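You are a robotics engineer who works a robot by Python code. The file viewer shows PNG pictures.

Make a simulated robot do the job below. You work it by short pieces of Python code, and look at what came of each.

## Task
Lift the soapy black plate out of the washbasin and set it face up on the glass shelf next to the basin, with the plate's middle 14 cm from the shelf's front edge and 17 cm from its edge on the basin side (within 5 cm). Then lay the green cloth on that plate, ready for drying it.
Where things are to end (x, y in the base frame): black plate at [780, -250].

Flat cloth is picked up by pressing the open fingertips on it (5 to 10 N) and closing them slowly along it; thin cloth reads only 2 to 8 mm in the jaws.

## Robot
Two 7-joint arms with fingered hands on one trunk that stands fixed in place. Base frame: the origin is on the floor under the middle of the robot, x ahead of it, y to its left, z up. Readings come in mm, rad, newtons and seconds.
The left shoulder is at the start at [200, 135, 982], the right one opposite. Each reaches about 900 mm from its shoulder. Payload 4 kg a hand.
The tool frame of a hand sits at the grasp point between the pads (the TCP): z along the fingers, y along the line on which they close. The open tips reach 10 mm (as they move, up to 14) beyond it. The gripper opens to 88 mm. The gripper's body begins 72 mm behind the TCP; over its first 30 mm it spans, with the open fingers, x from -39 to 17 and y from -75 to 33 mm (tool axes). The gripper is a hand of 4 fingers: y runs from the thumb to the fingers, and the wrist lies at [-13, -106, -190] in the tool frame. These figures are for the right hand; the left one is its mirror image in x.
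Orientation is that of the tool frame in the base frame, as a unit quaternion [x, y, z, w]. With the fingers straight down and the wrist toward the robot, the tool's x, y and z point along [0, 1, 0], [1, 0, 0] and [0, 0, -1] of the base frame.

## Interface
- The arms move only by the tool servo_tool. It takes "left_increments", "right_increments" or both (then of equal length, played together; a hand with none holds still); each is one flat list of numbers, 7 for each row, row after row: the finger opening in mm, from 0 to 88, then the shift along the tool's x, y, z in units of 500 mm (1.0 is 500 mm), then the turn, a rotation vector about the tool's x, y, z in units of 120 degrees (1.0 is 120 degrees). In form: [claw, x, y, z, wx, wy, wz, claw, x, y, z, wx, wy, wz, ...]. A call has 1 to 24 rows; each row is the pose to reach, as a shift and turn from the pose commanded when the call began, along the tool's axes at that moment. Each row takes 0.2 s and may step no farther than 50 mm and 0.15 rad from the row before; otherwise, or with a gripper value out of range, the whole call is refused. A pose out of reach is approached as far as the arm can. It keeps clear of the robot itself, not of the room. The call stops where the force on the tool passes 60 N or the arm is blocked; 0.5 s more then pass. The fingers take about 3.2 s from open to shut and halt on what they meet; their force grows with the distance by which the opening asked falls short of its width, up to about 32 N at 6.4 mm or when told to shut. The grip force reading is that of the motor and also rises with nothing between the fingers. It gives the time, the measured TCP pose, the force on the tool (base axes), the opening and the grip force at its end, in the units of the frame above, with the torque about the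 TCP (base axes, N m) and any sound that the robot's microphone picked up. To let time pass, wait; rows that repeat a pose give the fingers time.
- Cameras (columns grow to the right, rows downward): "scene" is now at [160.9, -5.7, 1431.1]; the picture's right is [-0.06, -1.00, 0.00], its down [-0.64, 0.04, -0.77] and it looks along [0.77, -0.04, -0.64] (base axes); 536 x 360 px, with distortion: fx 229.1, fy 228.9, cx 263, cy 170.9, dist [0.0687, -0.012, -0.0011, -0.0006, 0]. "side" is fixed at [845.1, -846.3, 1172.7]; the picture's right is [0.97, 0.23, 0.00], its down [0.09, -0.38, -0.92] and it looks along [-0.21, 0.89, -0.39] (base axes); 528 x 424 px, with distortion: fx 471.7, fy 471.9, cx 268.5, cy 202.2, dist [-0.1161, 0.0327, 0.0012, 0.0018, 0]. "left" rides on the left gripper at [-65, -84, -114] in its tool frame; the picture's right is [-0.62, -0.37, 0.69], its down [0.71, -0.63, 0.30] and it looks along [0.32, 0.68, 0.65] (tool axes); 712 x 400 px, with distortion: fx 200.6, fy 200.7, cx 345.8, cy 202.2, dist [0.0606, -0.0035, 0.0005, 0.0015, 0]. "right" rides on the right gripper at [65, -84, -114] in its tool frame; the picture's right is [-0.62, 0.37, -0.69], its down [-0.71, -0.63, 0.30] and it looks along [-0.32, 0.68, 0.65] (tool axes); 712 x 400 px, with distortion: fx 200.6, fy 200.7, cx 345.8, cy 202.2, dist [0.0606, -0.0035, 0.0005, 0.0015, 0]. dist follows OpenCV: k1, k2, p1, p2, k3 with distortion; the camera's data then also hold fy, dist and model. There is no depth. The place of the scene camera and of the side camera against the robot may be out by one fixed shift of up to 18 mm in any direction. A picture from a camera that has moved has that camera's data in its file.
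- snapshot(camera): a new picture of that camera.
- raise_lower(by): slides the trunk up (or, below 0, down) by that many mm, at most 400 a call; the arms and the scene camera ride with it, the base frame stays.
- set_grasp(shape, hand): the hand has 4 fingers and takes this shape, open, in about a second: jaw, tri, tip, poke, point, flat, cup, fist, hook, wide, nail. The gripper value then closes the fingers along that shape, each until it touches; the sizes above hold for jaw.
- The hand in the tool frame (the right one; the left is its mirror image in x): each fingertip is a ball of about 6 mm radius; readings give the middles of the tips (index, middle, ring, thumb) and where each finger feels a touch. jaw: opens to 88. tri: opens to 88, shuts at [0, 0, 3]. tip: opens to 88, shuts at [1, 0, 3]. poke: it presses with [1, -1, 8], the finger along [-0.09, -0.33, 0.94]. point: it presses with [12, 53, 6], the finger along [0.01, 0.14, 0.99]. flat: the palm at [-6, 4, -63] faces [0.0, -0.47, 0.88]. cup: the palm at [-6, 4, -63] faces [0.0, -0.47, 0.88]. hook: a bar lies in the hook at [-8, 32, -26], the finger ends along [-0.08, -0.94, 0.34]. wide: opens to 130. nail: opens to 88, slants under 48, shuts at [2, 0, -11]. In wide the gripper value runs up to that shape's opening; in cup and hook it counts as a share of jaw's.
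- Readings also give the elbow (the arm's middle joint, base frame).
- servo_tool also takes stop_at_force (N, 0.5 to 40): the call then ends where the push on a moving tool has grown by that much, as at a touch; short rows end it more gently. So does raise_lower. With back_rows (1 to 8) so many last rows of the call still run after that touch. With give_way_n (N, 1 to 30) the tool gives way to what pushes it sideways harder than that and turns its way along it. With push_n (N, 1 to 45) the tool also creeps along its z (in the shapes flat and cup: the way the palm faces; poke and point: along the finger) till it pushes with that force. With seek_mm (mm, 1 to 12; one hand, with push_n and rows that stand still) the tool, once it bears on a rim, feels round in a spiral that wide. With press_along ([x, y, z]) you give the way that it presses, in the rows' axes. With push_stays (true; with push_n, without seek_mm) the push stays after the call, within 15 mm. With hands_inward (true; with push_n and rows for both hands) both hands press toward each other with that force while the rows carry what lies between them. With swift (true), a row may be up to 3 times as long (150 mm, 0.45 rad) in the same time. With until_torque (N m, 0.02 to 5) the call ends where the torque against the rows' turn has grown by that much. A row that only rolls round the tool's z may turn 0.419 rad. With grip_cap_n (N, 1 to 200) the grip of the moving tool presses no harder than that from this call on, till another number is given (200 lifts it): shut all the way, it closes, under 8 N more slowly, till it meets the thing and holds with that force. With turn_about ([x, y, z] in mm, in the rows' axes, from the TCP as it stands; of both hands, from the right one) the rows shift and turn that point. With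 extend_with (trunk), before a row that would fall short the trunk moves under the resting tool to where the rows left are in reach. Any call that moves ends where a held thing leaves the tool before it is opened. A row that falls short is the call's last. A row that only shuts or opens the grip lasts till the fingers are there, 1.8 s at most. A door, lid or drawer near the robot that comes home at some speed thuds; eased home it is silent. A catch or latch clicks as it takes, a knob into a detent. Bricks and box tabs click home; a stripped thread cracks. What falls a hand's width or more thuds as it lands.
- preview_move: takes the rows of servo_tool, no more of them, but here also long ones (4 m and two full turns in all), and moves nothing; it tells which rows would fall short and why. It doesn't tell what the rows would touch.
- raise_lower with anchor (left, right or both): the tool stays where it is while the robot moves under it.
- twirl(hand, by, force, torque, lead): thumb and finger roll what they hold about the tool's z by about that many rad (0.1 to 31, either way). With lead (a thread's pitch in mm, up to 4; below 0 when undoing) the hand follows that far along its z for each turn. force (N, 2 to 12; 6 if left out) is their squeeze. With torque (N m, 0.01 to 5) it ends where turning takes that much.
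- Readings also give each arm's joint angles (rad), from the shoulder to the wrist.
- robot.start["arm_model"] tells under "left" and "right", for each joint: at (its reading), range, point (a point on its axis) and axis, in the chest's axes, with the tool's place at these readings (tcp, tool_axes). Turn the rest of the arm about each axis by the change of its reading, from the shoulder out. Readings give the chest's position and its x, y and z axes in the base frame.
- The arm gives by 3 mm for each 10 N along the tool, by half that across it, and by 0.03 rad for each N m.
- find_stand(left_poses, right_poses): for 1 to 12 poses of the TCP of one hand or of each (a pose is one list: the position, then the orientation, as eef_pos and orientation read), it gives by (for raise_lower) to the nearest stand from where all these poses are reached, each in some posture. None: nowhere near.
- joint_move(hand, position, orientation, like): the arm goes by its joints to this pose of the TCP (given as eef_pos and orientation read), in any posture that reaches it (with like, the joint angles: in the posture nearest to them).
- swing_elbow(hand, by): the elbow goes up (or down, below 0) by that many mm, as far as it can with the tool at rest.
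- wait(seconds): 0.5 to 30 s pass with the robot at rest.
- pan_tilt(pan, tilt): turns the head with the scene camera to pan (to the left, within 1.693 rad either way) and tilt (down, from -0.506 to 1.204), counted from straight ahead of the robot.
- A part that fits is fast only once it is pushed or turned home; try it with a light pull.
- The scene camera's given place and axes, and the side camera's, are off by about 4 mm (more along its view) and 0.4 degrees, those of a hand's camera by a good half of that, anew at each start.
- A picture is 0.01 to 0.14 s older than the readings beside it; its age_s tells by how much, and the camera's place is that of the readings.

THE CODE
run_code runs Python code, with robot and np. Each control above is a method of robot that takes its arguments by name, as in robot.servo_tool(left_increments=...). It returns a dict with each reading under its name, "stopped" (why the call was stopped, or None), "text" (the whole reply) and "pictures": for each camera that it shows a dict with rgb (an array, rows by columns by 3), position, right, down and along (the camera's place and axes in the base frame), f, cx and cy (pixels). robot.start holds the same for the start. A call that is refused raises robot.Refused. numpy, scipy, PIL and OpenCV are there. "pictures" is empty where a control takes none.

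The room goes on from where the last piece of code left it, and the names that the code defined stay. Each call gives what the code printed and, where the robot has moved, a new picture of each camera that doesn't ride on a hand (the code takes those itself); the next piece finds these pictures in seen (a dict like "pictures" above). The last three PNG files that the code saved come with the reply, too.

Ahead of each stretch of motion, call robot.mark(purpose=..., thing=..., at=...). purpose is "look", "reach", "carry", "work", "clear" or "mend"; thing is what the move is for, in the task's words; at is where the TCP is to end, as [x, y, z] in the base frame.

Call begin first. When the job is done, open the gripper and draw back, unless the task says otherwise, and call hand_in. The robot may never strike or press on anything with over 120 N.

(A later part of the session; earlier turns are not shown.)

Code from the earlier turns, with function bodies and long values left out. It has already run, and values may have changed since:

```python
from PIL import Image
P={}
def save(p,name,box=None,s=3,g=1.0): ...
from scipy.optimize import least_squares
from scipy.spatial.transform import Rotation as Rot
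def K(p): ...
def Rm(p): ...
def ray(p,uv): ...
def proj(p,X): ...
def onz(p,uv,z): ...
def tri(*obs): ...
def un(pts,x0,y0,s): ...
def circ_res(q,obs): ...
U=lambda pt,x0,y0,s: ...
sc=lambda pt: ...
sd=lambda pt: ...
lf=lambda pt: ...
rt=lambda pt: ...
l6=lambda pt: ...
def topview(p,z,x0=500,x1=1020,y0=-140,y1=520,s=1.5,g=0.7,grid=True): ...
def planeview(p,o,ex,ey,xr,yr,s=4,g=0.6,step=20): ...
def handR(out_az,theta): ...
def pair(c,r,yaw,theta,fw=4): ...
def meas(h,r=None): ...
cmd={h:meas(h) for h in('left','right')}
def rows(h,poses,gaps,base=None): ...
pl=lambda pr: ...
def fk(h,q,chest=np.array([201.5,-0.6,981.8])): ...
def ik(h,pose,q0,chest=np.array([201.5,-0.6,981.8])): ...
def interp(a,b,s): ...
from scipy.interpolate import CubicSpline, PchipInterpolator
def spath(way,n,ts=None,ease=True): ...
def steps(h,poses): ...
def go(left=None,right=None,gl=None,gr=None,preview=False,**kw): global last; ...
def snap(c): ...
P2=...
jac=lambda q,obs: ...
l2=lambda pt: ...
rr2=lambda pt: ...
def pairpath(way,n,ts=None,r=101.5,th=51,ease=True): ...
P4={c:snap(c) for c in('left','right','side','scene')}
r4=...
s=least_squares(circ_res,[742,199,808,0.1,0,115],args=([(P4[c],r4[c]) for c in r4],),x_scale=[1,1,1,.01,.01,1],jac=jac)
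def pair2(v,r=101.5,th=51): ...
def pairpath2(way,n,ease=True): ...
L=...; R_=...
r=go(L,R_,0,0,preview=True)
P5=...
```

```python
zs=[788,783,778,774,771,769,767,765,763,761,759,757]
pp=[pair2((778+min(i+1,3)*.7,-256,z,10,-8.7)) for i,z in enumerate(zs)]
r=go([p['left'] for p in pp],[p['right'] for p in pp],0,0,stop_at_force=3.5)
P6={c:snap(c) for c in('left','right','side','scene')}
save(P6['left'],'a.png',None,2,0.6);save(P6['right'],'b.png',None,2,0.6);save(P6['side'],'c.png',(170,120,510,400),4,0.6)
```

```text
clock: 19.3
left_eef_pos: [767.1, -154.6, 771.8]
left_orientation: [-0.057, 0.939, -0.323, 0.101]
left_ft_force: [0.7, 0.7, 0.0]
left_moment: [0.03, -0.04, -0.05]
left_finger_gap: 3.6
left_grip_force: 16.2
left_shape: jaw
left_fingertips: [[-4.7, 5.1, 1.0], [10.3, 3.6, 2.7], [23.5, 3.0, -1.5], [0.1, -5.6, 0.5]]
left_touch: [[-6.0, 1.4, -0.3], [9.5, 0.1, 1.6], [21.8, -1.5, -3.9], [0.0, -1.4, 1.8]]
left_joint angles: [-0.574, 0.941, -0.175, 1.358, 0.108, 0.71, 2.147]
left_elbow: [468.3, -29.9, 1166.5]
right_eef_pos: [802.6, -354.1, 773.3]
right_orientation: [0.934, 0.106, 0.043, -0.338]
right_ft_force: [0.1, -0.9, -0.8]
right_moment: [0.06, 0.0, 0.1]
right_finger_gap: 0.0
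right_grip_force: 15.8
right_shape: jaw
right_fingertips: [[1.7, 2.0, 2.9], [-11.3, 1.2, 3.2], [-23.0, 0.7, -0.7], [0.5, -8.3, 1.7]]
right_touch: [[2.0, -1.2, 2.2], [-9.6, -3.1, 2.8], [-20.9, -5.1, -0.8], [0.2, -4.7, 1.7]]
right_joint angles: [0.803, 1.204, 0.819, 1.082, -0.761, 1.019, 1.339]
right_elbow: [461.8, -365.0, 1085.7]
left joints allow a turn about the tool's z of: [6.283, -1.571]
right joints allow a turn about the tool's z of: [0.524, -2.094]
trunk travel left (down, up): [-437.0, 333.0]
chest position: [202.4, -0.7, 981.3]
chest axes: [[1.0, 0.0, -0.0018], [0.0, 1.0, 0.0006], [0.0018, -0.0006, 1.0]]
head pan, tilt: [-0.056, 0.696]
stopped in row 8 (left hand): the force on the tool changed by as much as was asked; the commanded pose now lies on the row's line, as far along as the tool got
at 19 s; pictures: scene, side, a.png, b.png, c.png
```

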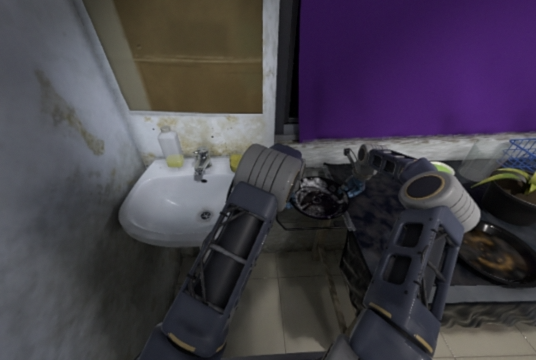

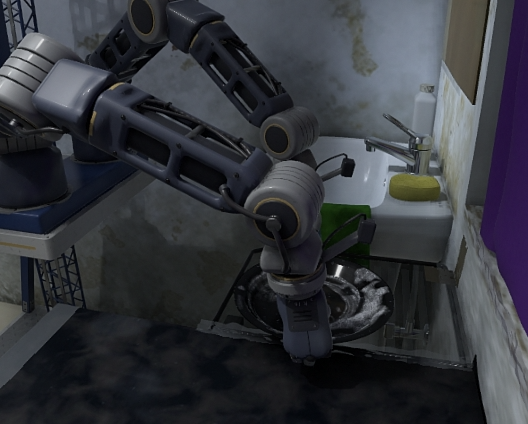

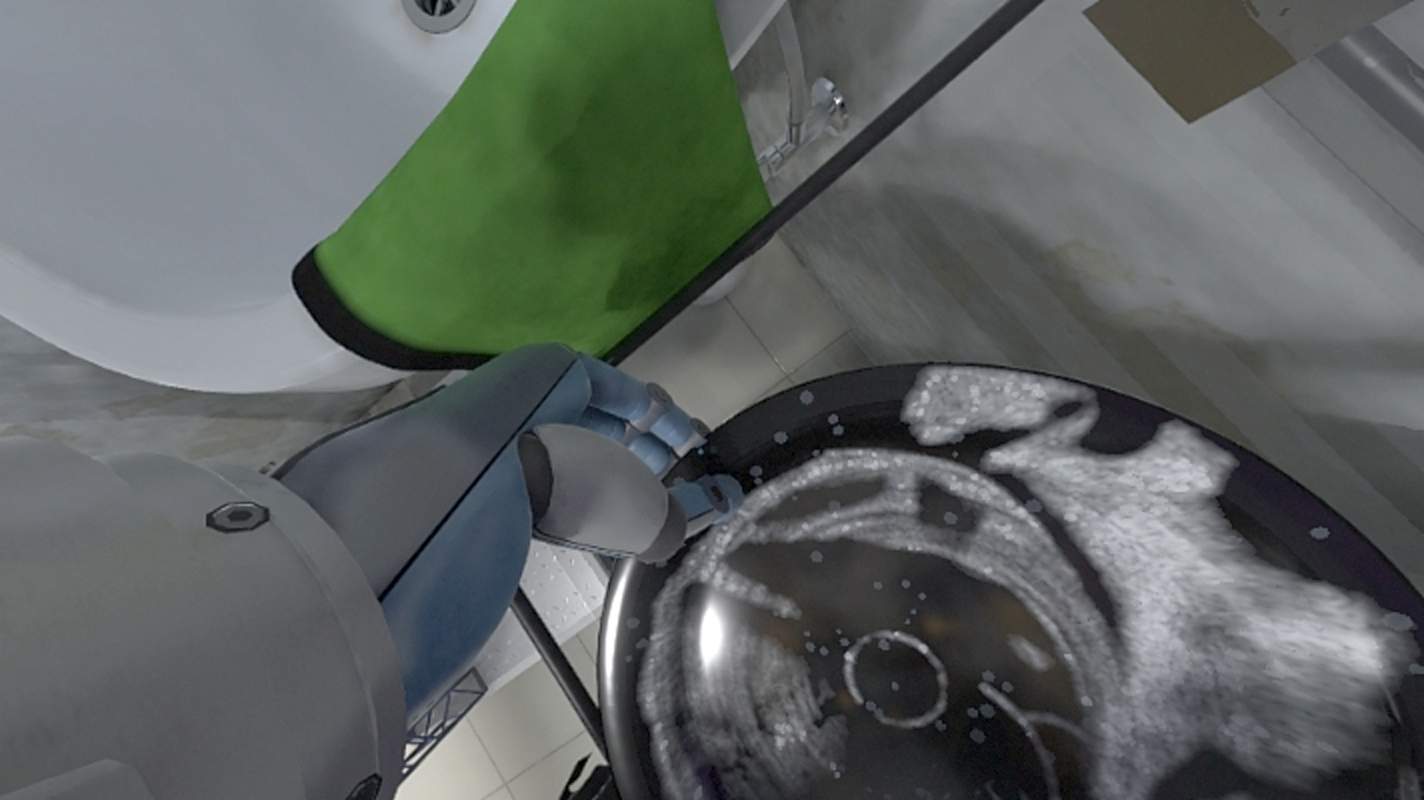

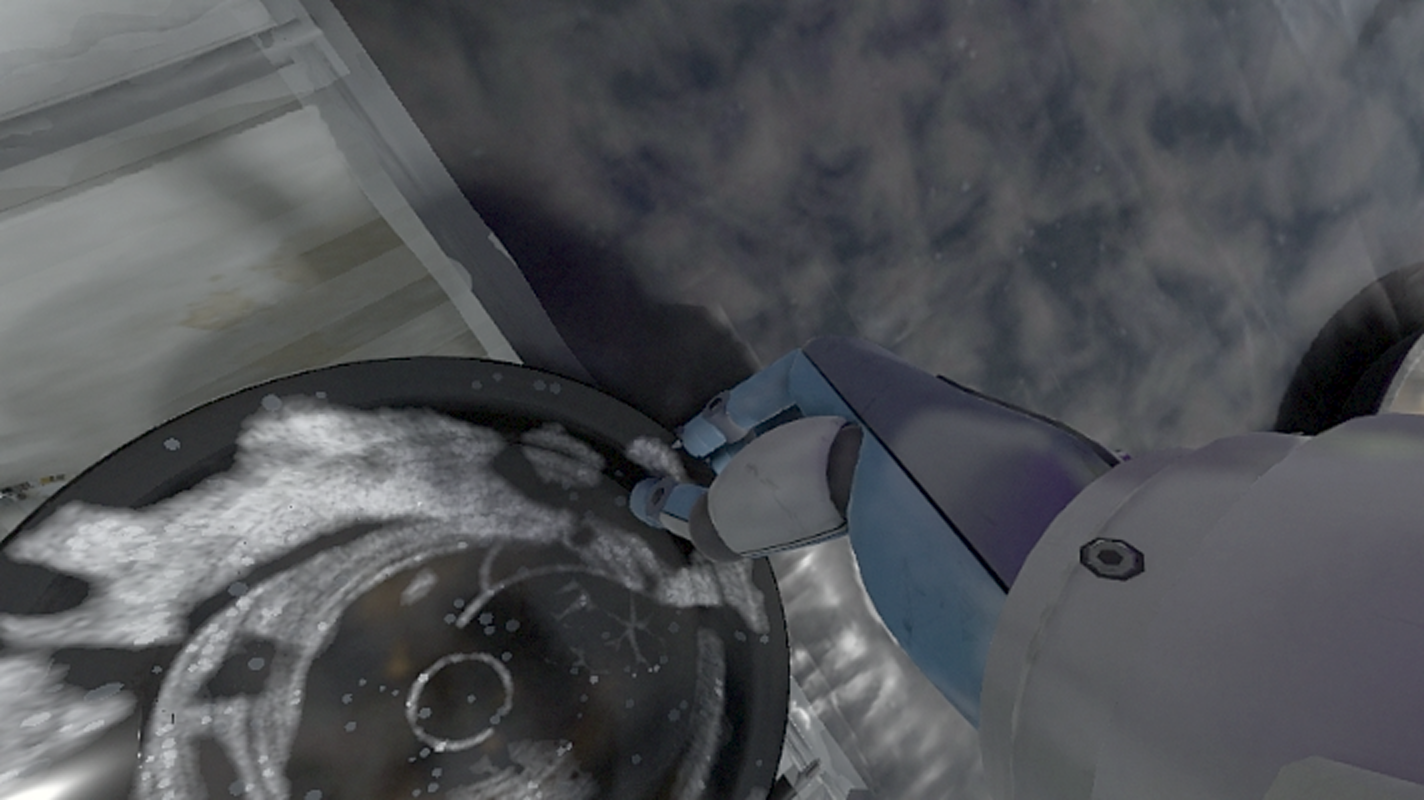

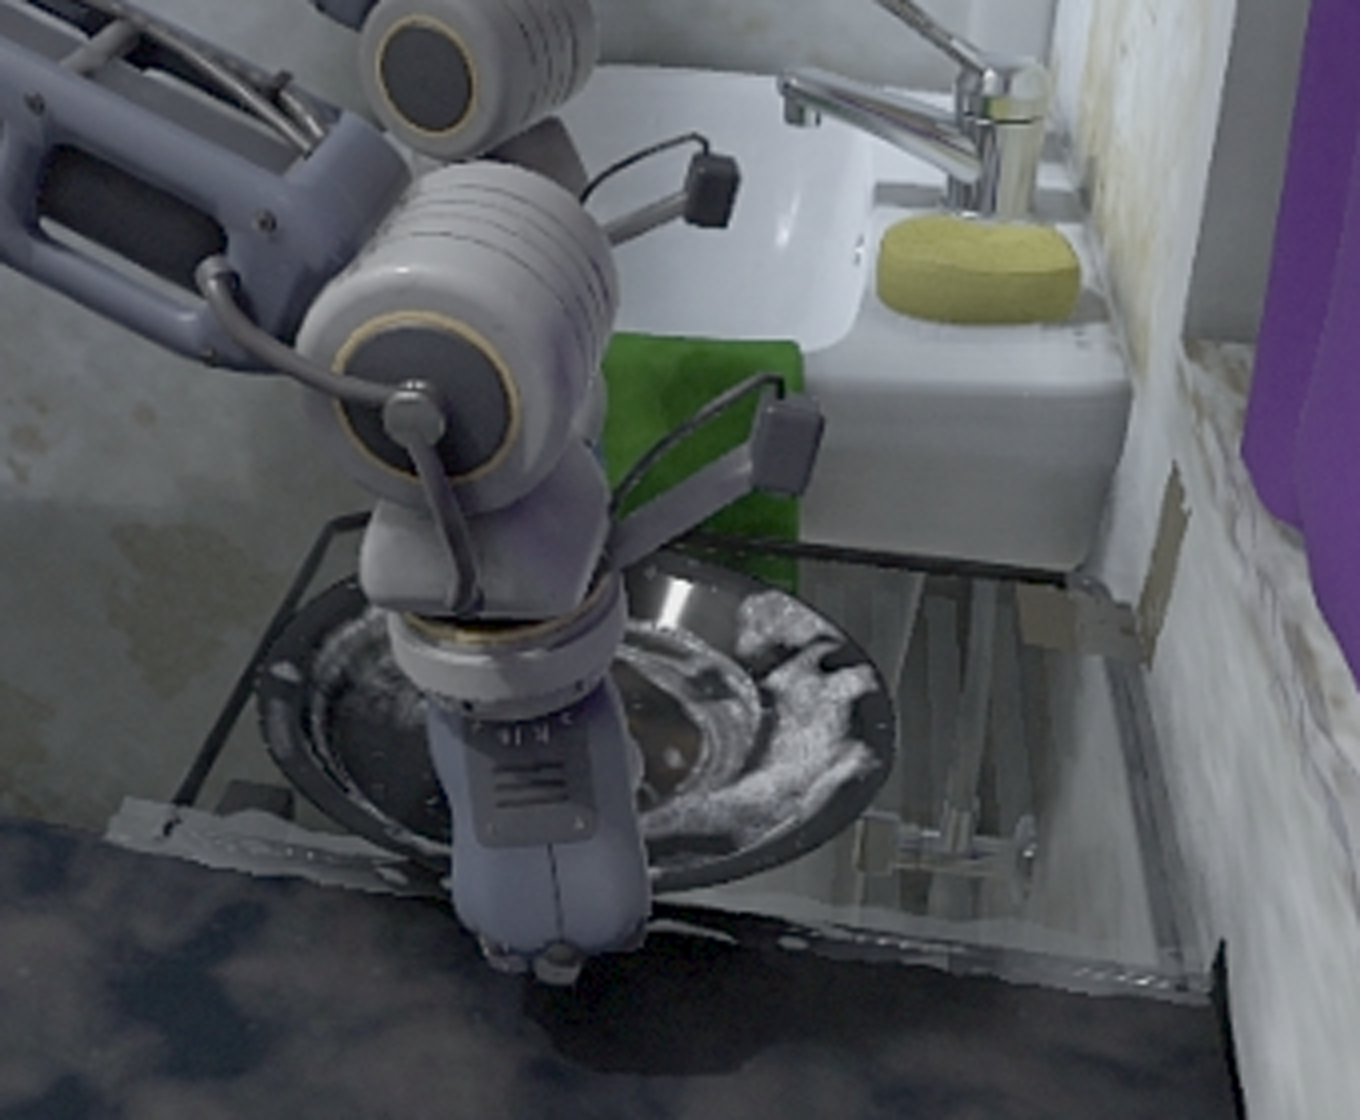

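```python
ims=[planeview(p,[0,0,830],[0,-1,0],[-1,0,0],(-40,100),(-880,-640),4,0.6) for p in (P['left'],P2['right'],P4['right'])]
Image.fromarray(np.hstack(ims)).save('a.png')
ims=[planeview(p,[0,0,830],[0,-1,0],[-1,0,0],(-40,100),(-880,-640),4,0.6) for p in (P['right'],P5['left'],P6['left'])]
Image.fromarray(np.hstack(ims)).save('b.png')
ims=[planeview(p,[722,0,0],[0,-1,0],[0,0,-1],(-40,100),(-860,-680),4,0.6) for p in (P['right'],P['left'],P['scene'])]
Image.fromarray(np.hstack(ims)).save('c.png')
print(tri((P5['left'],U((1135,155),0,0,2)),(P6['left'],U((1189,123),0,0,2)),sd((1020,803)),sc((925,265))))
```

```text
(array([ 947.1, -149.5,  754.9]), [1.8, 0.2, 4.3, 2.4])
at 19 s; pictures: a.png, b.png, c.png
```

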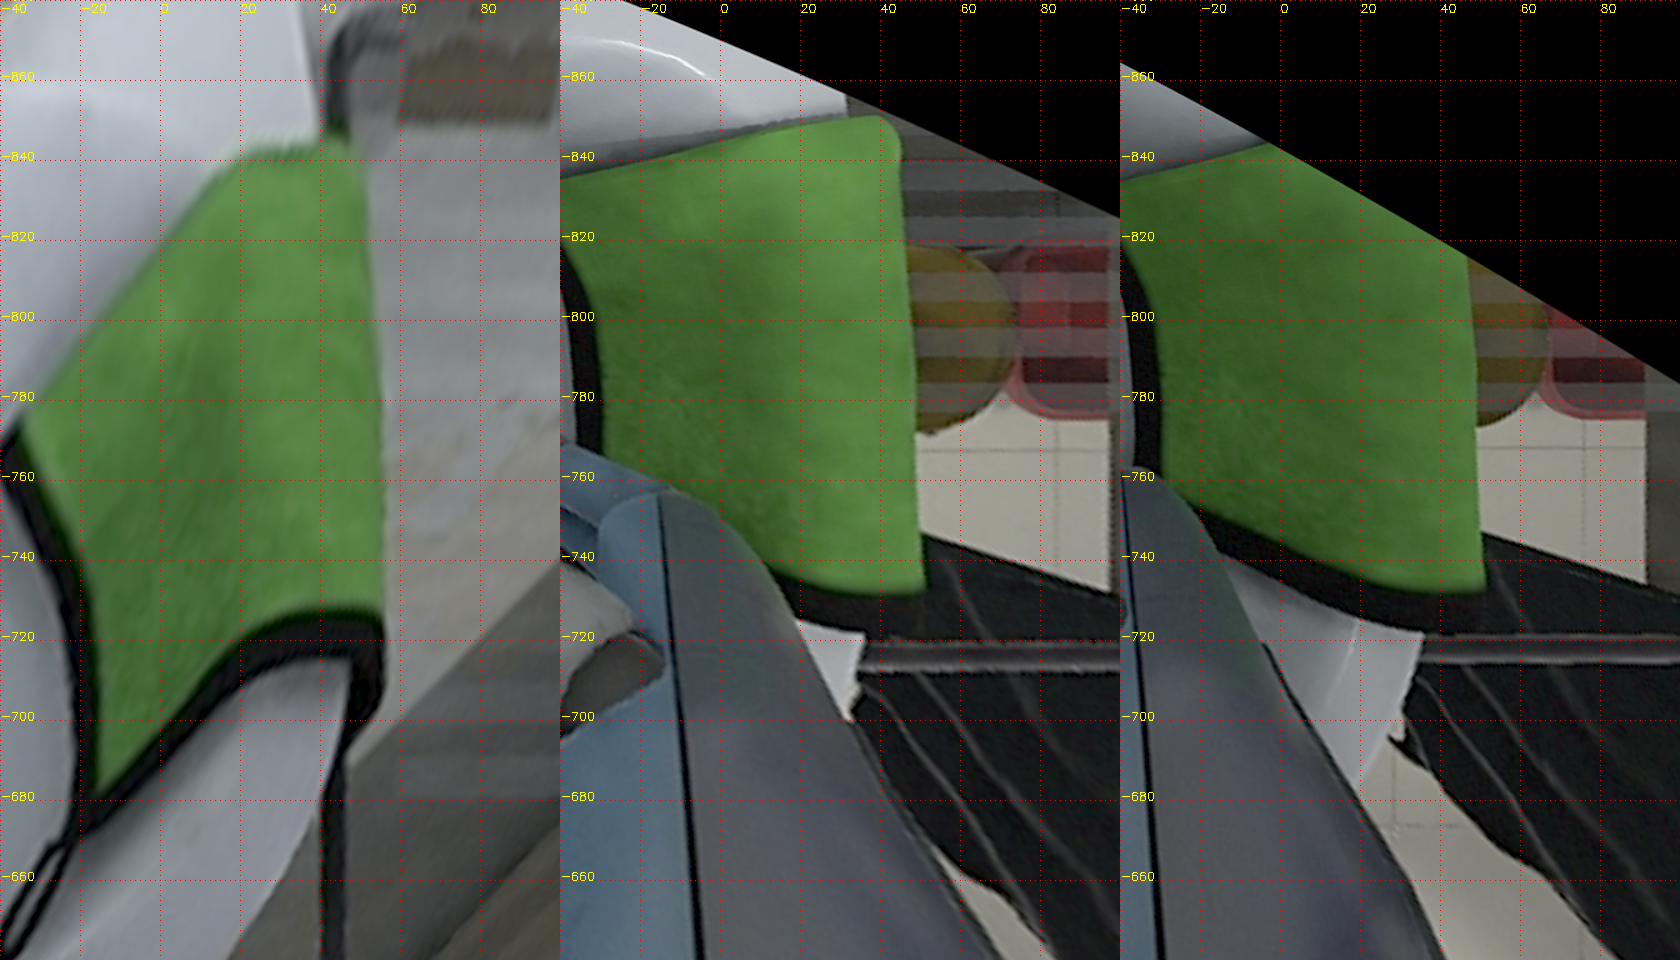

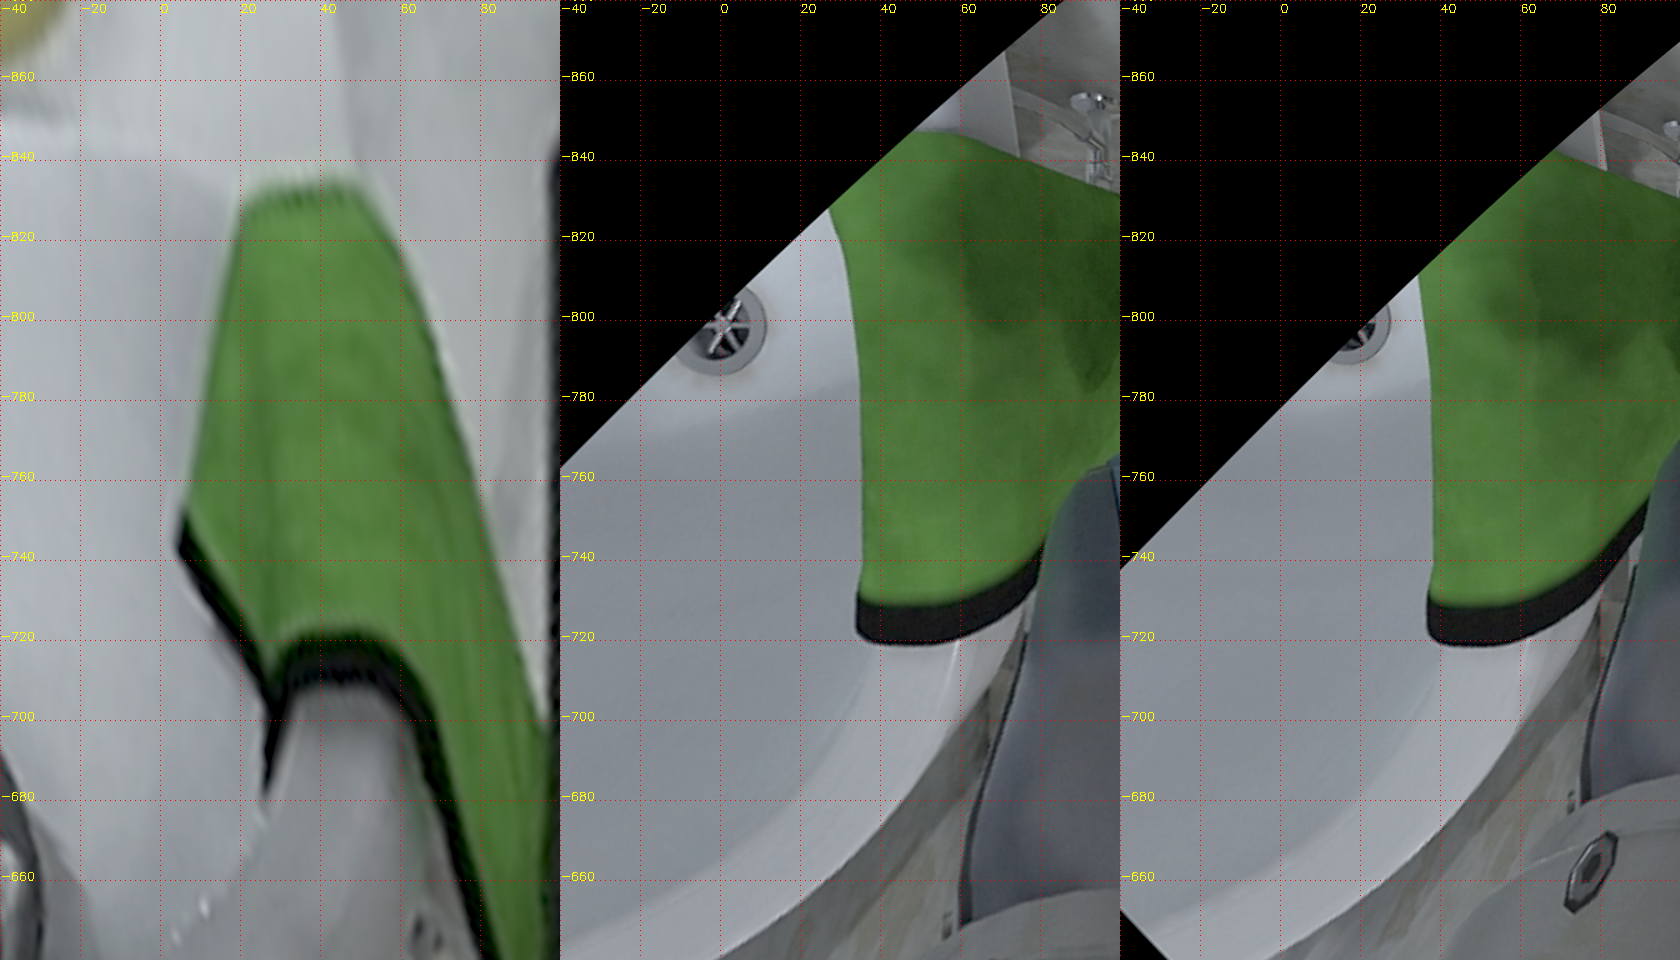

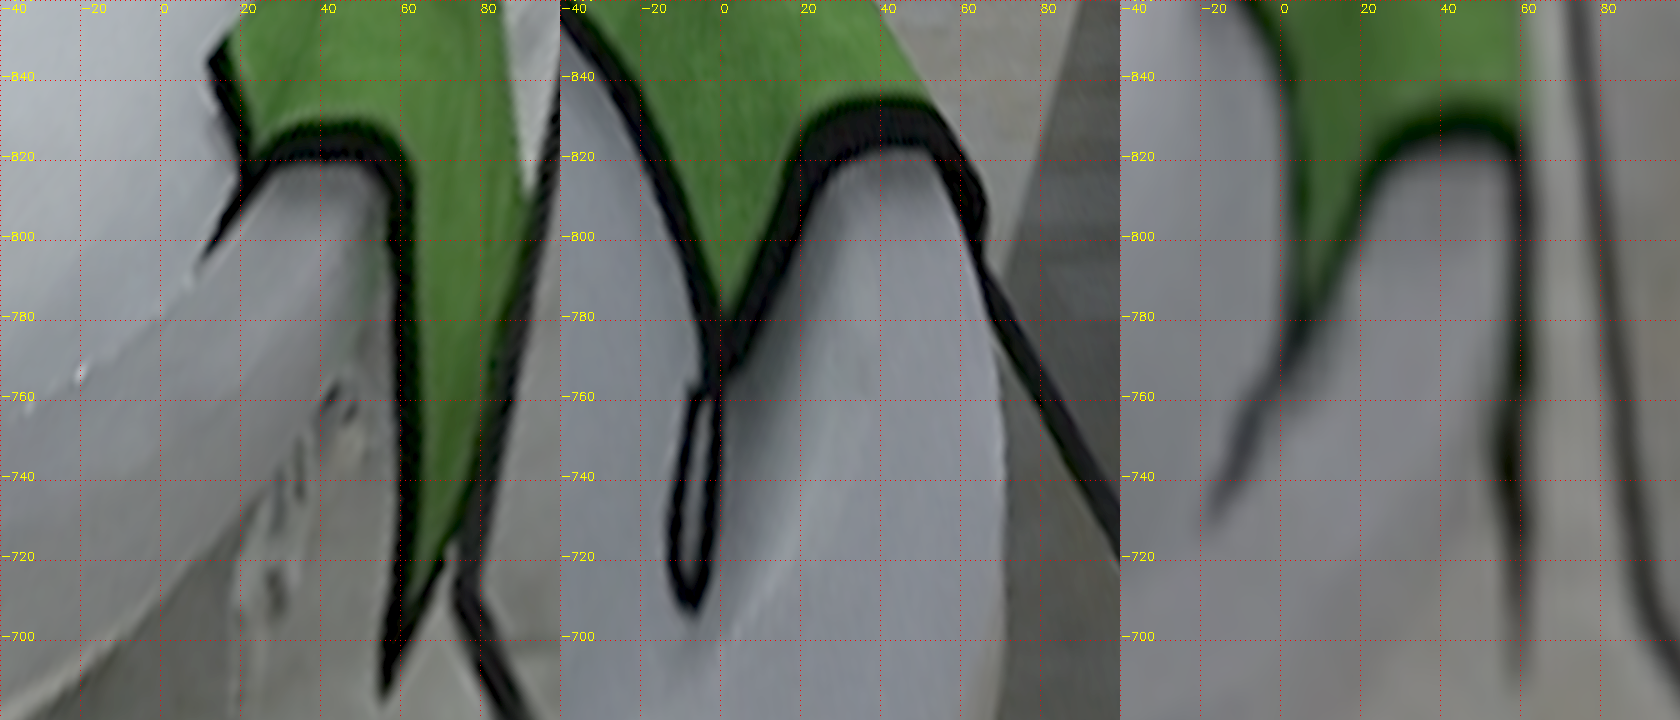

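```python
R0=Rot.from_quat([0.70710678,0.70710678,0,0])
uL=np.array([np.cos(np.radians(100)),np.sin(np.radians(100)),0]);kz=np.array([0,0,1.])
def wd(h,dr,dz,th):
    u=uL if h=='left' else -uL
    return (cmd[h][0]+u*dr+kz*dz,pair2((780,-256,772,10,-8.7),th=th)[h][1])
seq=[(0,0,51),(3,1.5,51),(8,4,52),(13,10,54),(16,20,56),(17,36,58),(17,58,60)]
L1=[wd('left',*s_) for s_ in seq];R1=[wd('right',s_[0]*1.25,s_[1],51) for s_ in seq]
L1[0]=cmd['left'];R1[0]=cmd['right']
endL=(np.array([784,-40,852.]),R0);endR=(np.array([450,-310,1000.]),R0)
L2=spath([L1[-1],(np.array([762,-118,880.]),interp(L1[-1],endL,.25)[1]),(np.array([775,-58,885.]),interp(L1[-1],endL,.7)[1]),endL],16,ts=[0,.25,.7,1],ease=False)
R2=spath([R1[-1],(np.array([770,-372,885.]),interp(R1[-1],endR,.18)[1]),endR],16,ts=[0,.18,1],ease=False)
L=L1+L2;R_=R1+R2
gl=[17]*7+list(np.linspace(21,80,13))+[80]*3;gr=[17]*7+list(np.linspace(21,86,16))
r=go(L,R_,gl,gr,preview=True)
if 'every row is in reach' in r['text']:
    robot.mark(purpose='clear',thing='black plate',at=[float(v) for v in L1[-1][0]])
    r=go(L1,R1,17,17)
    P7={c:snap(c) for c in('left','right','side')}
    save(P7['left'],'a.png',None,2,0.6);save(P7['right'],'b.png',None,2,0.6);save(P7['side'],'c.png',(170,120,510,400),4,0.6)
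```

```text
[(np.float64(22.0), 0.11), (np.float64(34.1), 0.093)]
every row is in reach
left fingertips at the last pose, as now bent (base frame): [[789.0, -44.0, 851.0], [788.0, -29.0, 849.0], [787.0, -16.0, 853.0], [778.0, -39.0, 851.0]]
right fingertips at the last pose, as now bent (base frame): [[451.0, -310.0, 995.0], [450.0, -323.0, 995.0], [449.0, -335.0, 999.0], [441.0, -312.0, 996.0]]
clock: 21.8
left_eef_pos: [765.1, -139.3, 829.1]
left_orientation: [-0.066, 0.961, -0.251, 0.096]
left_ft_force: [0.4, -0.5, -1.4]
left_moment: [-0.03, 0.0, -0.01]
left_finger_gap: 18.1
left_grip_force: 0.1
left_shape: jaw
left_fingertips: [[-5.1, 14.5, 2.3], [9.5, 14.0, 2.6], [23.4, 15.0, 0.2], [0.3, -14.2, 1.9]]
left_joint angles: [-0.648, 0.883, -0.278, 1.278, 0.031, 0.951, 2.215]
left_elbow: [446.3, -39.5, 1184.2]
right_eef_pos: [805.6, -376.6, 830.9]
right_orientation: [0.934, 0.109, 0.042, -0.338]
right_ft_force: [0.0, 0.6, 0.4]
right_moment: [-0.01, 0.02, -0.04]
right_finger_gap: 15.1
right_grip_force: 0.2
right_shape: jaw
right_fingertips: [[5.1, 15.8, 4.1], [-9.9, 15.6, 3.0], [-23.0, 14.8, 0.5], [-1.4, -14.7, 3.3]]
right_joint angles: [0.799, 1.155, 0.836, 0.963, -0.7, 1.155, 1.248]
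right_elbow: [457.4, -363.7, 1104.1]
left joints allow a turn about the tool's z of: [6.283, -1.396]
right joints allow a turn about the tool's z of: [0.349, -1.92]
trunk travel left (down, up): [-437.0, 333.0]
chest position: [202.4, -0.7, 981.3]
chest axes: [[1.0, 0.0, -0.0018], [0.0, 1.0, 0.0006], [0.0018, -0.0006, 1.0]]
head pan, tilt: [-0.056, 0.696]
at 22 s; pictures: scene, side, a.png, b.png, c.png
```

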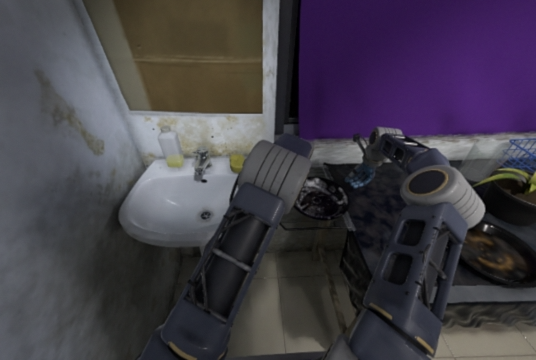

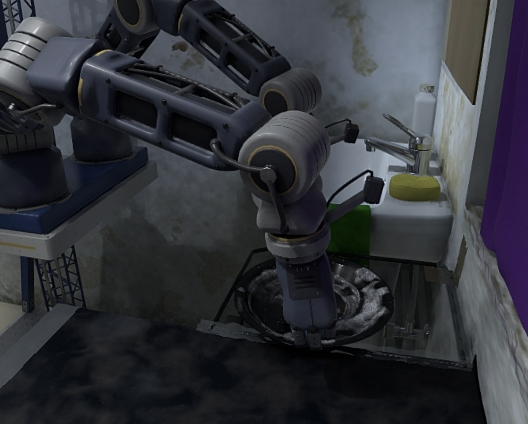

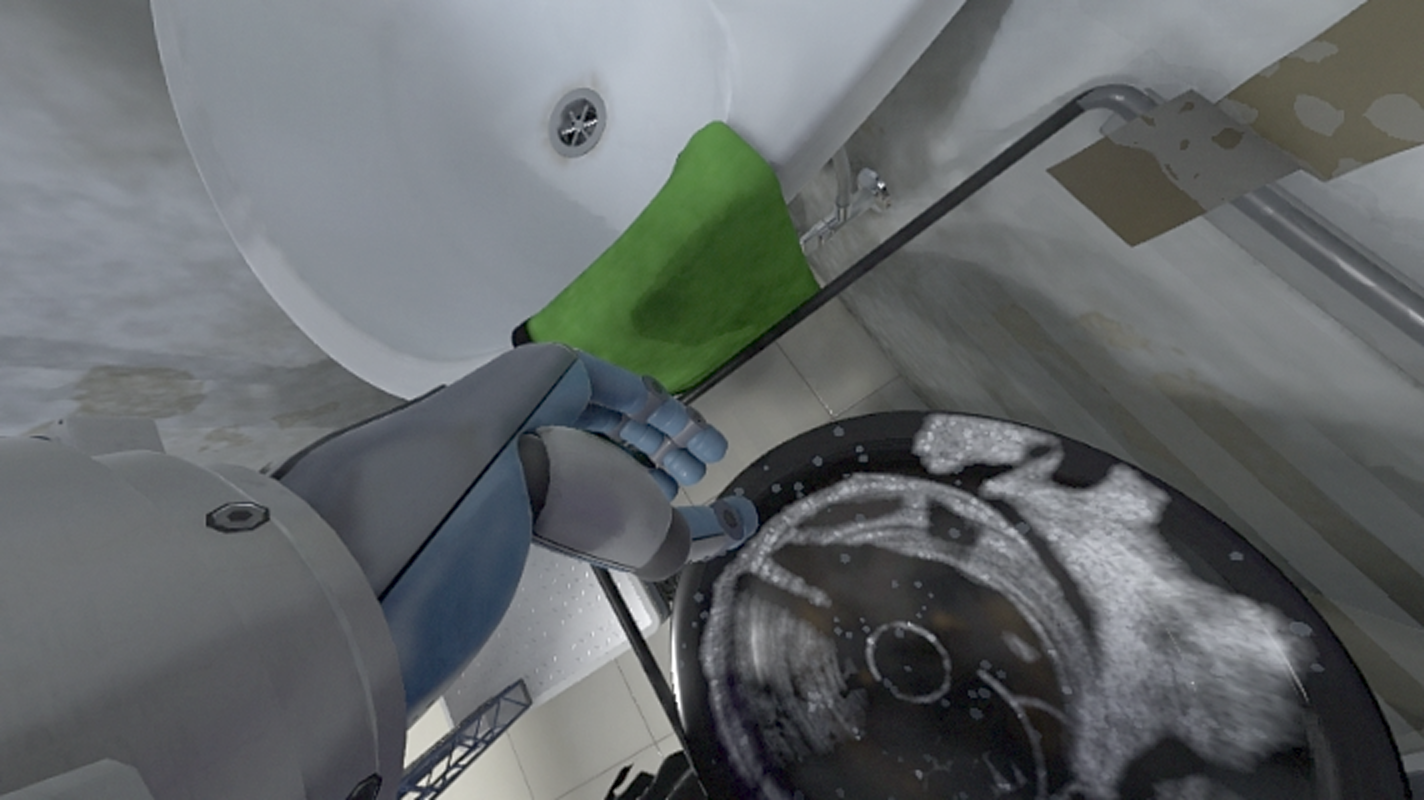

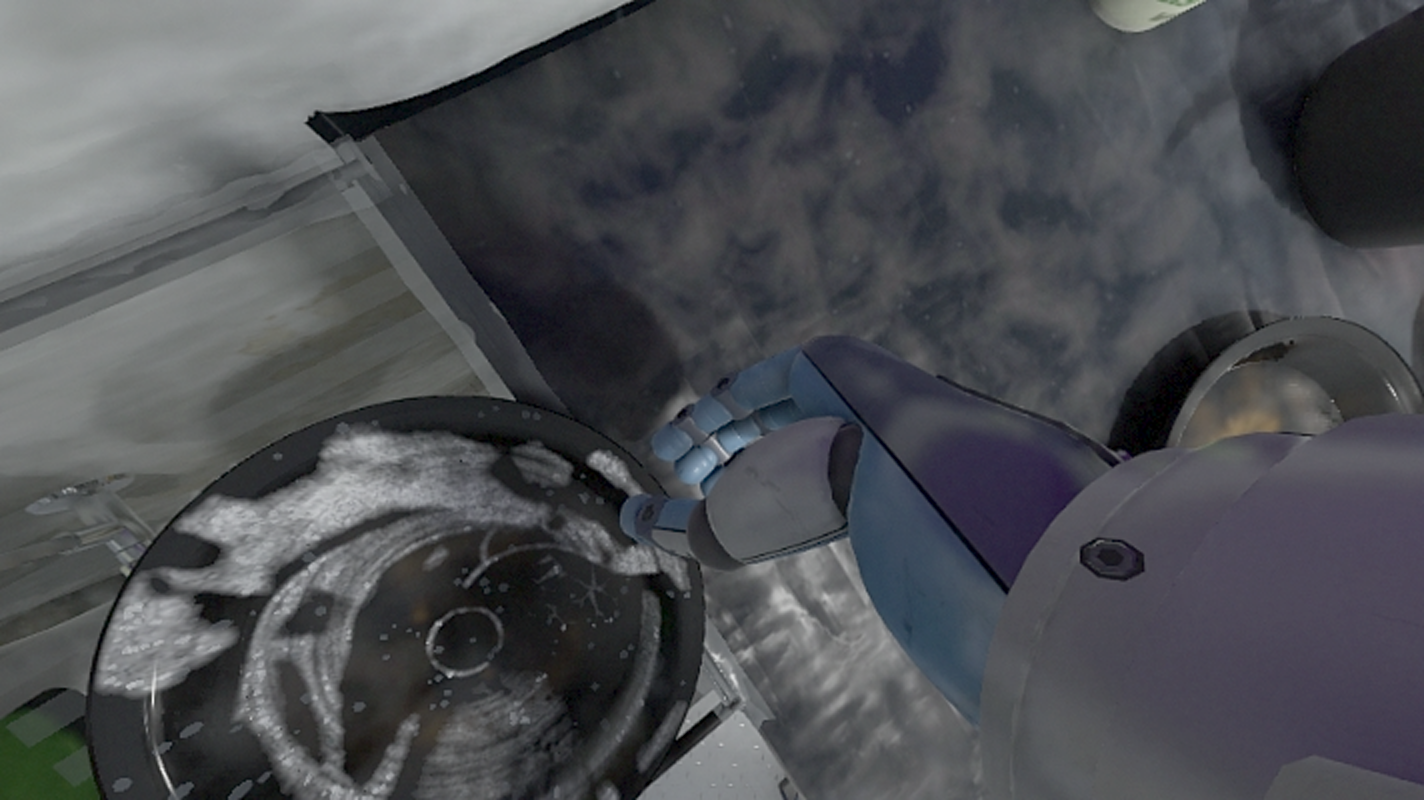

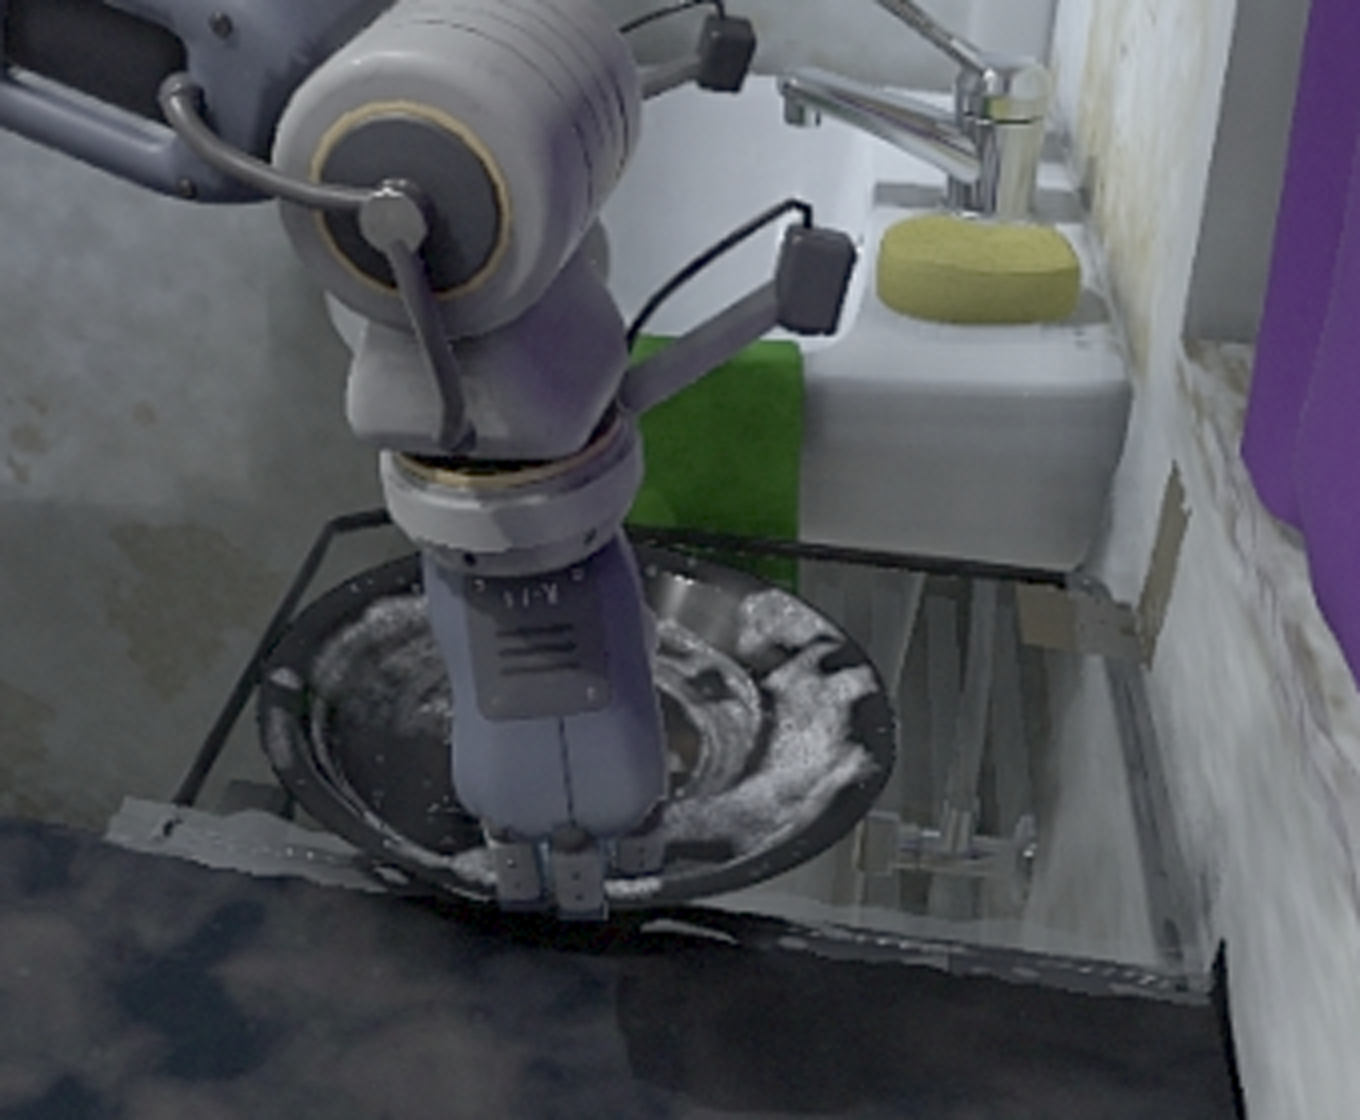

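```python
print('ring',tri((P7['left'],U((908,661),0,0,2)),(P7['right'],U((465,641),0,0,2))))
robot.mark(purpose='reach',thing='green cloth',at=[784.,-40.,832.])
r=go(L2,R2,gl[7:],gr[7:])
P8={c:snap(c) for c in('left','right','side','scene')}
save(P8['left'],'a.png',None,2,0.6);save(P8['right'],'b.png',None,2,0.6);save(P8['side'],'c.png',(170,80,510,400),4,0.6)
```

```text
ring (array([ 776.5, -250.6,  758.9]), [0.7, 0.7])
clock: 26.0
left_eef_pos: [783.3, -39.7, 852.9]
left_orientation: [0.707, 0.707, -0.003, 0.0]
left_ft_force: [0.1, 0.0, -0.1]
left_moment: [0.02, -0.01, -0.02]
left_finger_gap: 79.7
left_grip_force: 0.1
left_shape: jaw
left_fingertips: [[-5.5, 46.4, 3.4], [8.8, 46.1, 3.7], [22.8, 45.9, 0.2], [0.1, -45.0, 2.0]]
left_joint angles: [-0.403, 0.665, -0.108, 1.691, -0.635, 0.218, 0.923]
left_elbow: [428.7, 39.7, 1244.6]
right_eef_pos: [450.4, -313.2, 997.0]
right_orientation: [0.707, 0.707, 0.0, 0.002]
right_ft_force: [0.3, -0.1, 0.1]
right_moment: [0.0, 0.02, -0.03]
right_finger_gap: 80.4
right_grip_force: 0.1
right_shape: jaw
right_fingertips: [[4.9, 48.8, 1.7], [-8.5, 48.5, 3.3], [-22.8, 49.4, -0.1], [-0.1, -50.0, 1.1]]
right_joint angles: [2.159, 1.208, 2.208, 2.412, -1.138, 1.086, 0.468]
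right_elbow: [41.4, -421.3, 1128.4]
left joints allow a turn about the tool's z of: [2.443, -2.094]
right joints allow a turn about the tool's z of: [2.443, -3.491]
trunk travel left (down, up): [-437.0, 333.0]
chest position: [201.2, 0.0, 982.0]
chest axes: [[1.0, -0.0001, -0.0012], [0.0001, 1.0, 0.0005], [0.0012, -0.0005, 1.0]]
head pan, tilt: [-0.056, 0.696]
at 26 s; pictures: scene, side, a.png, b.png, c.png
```

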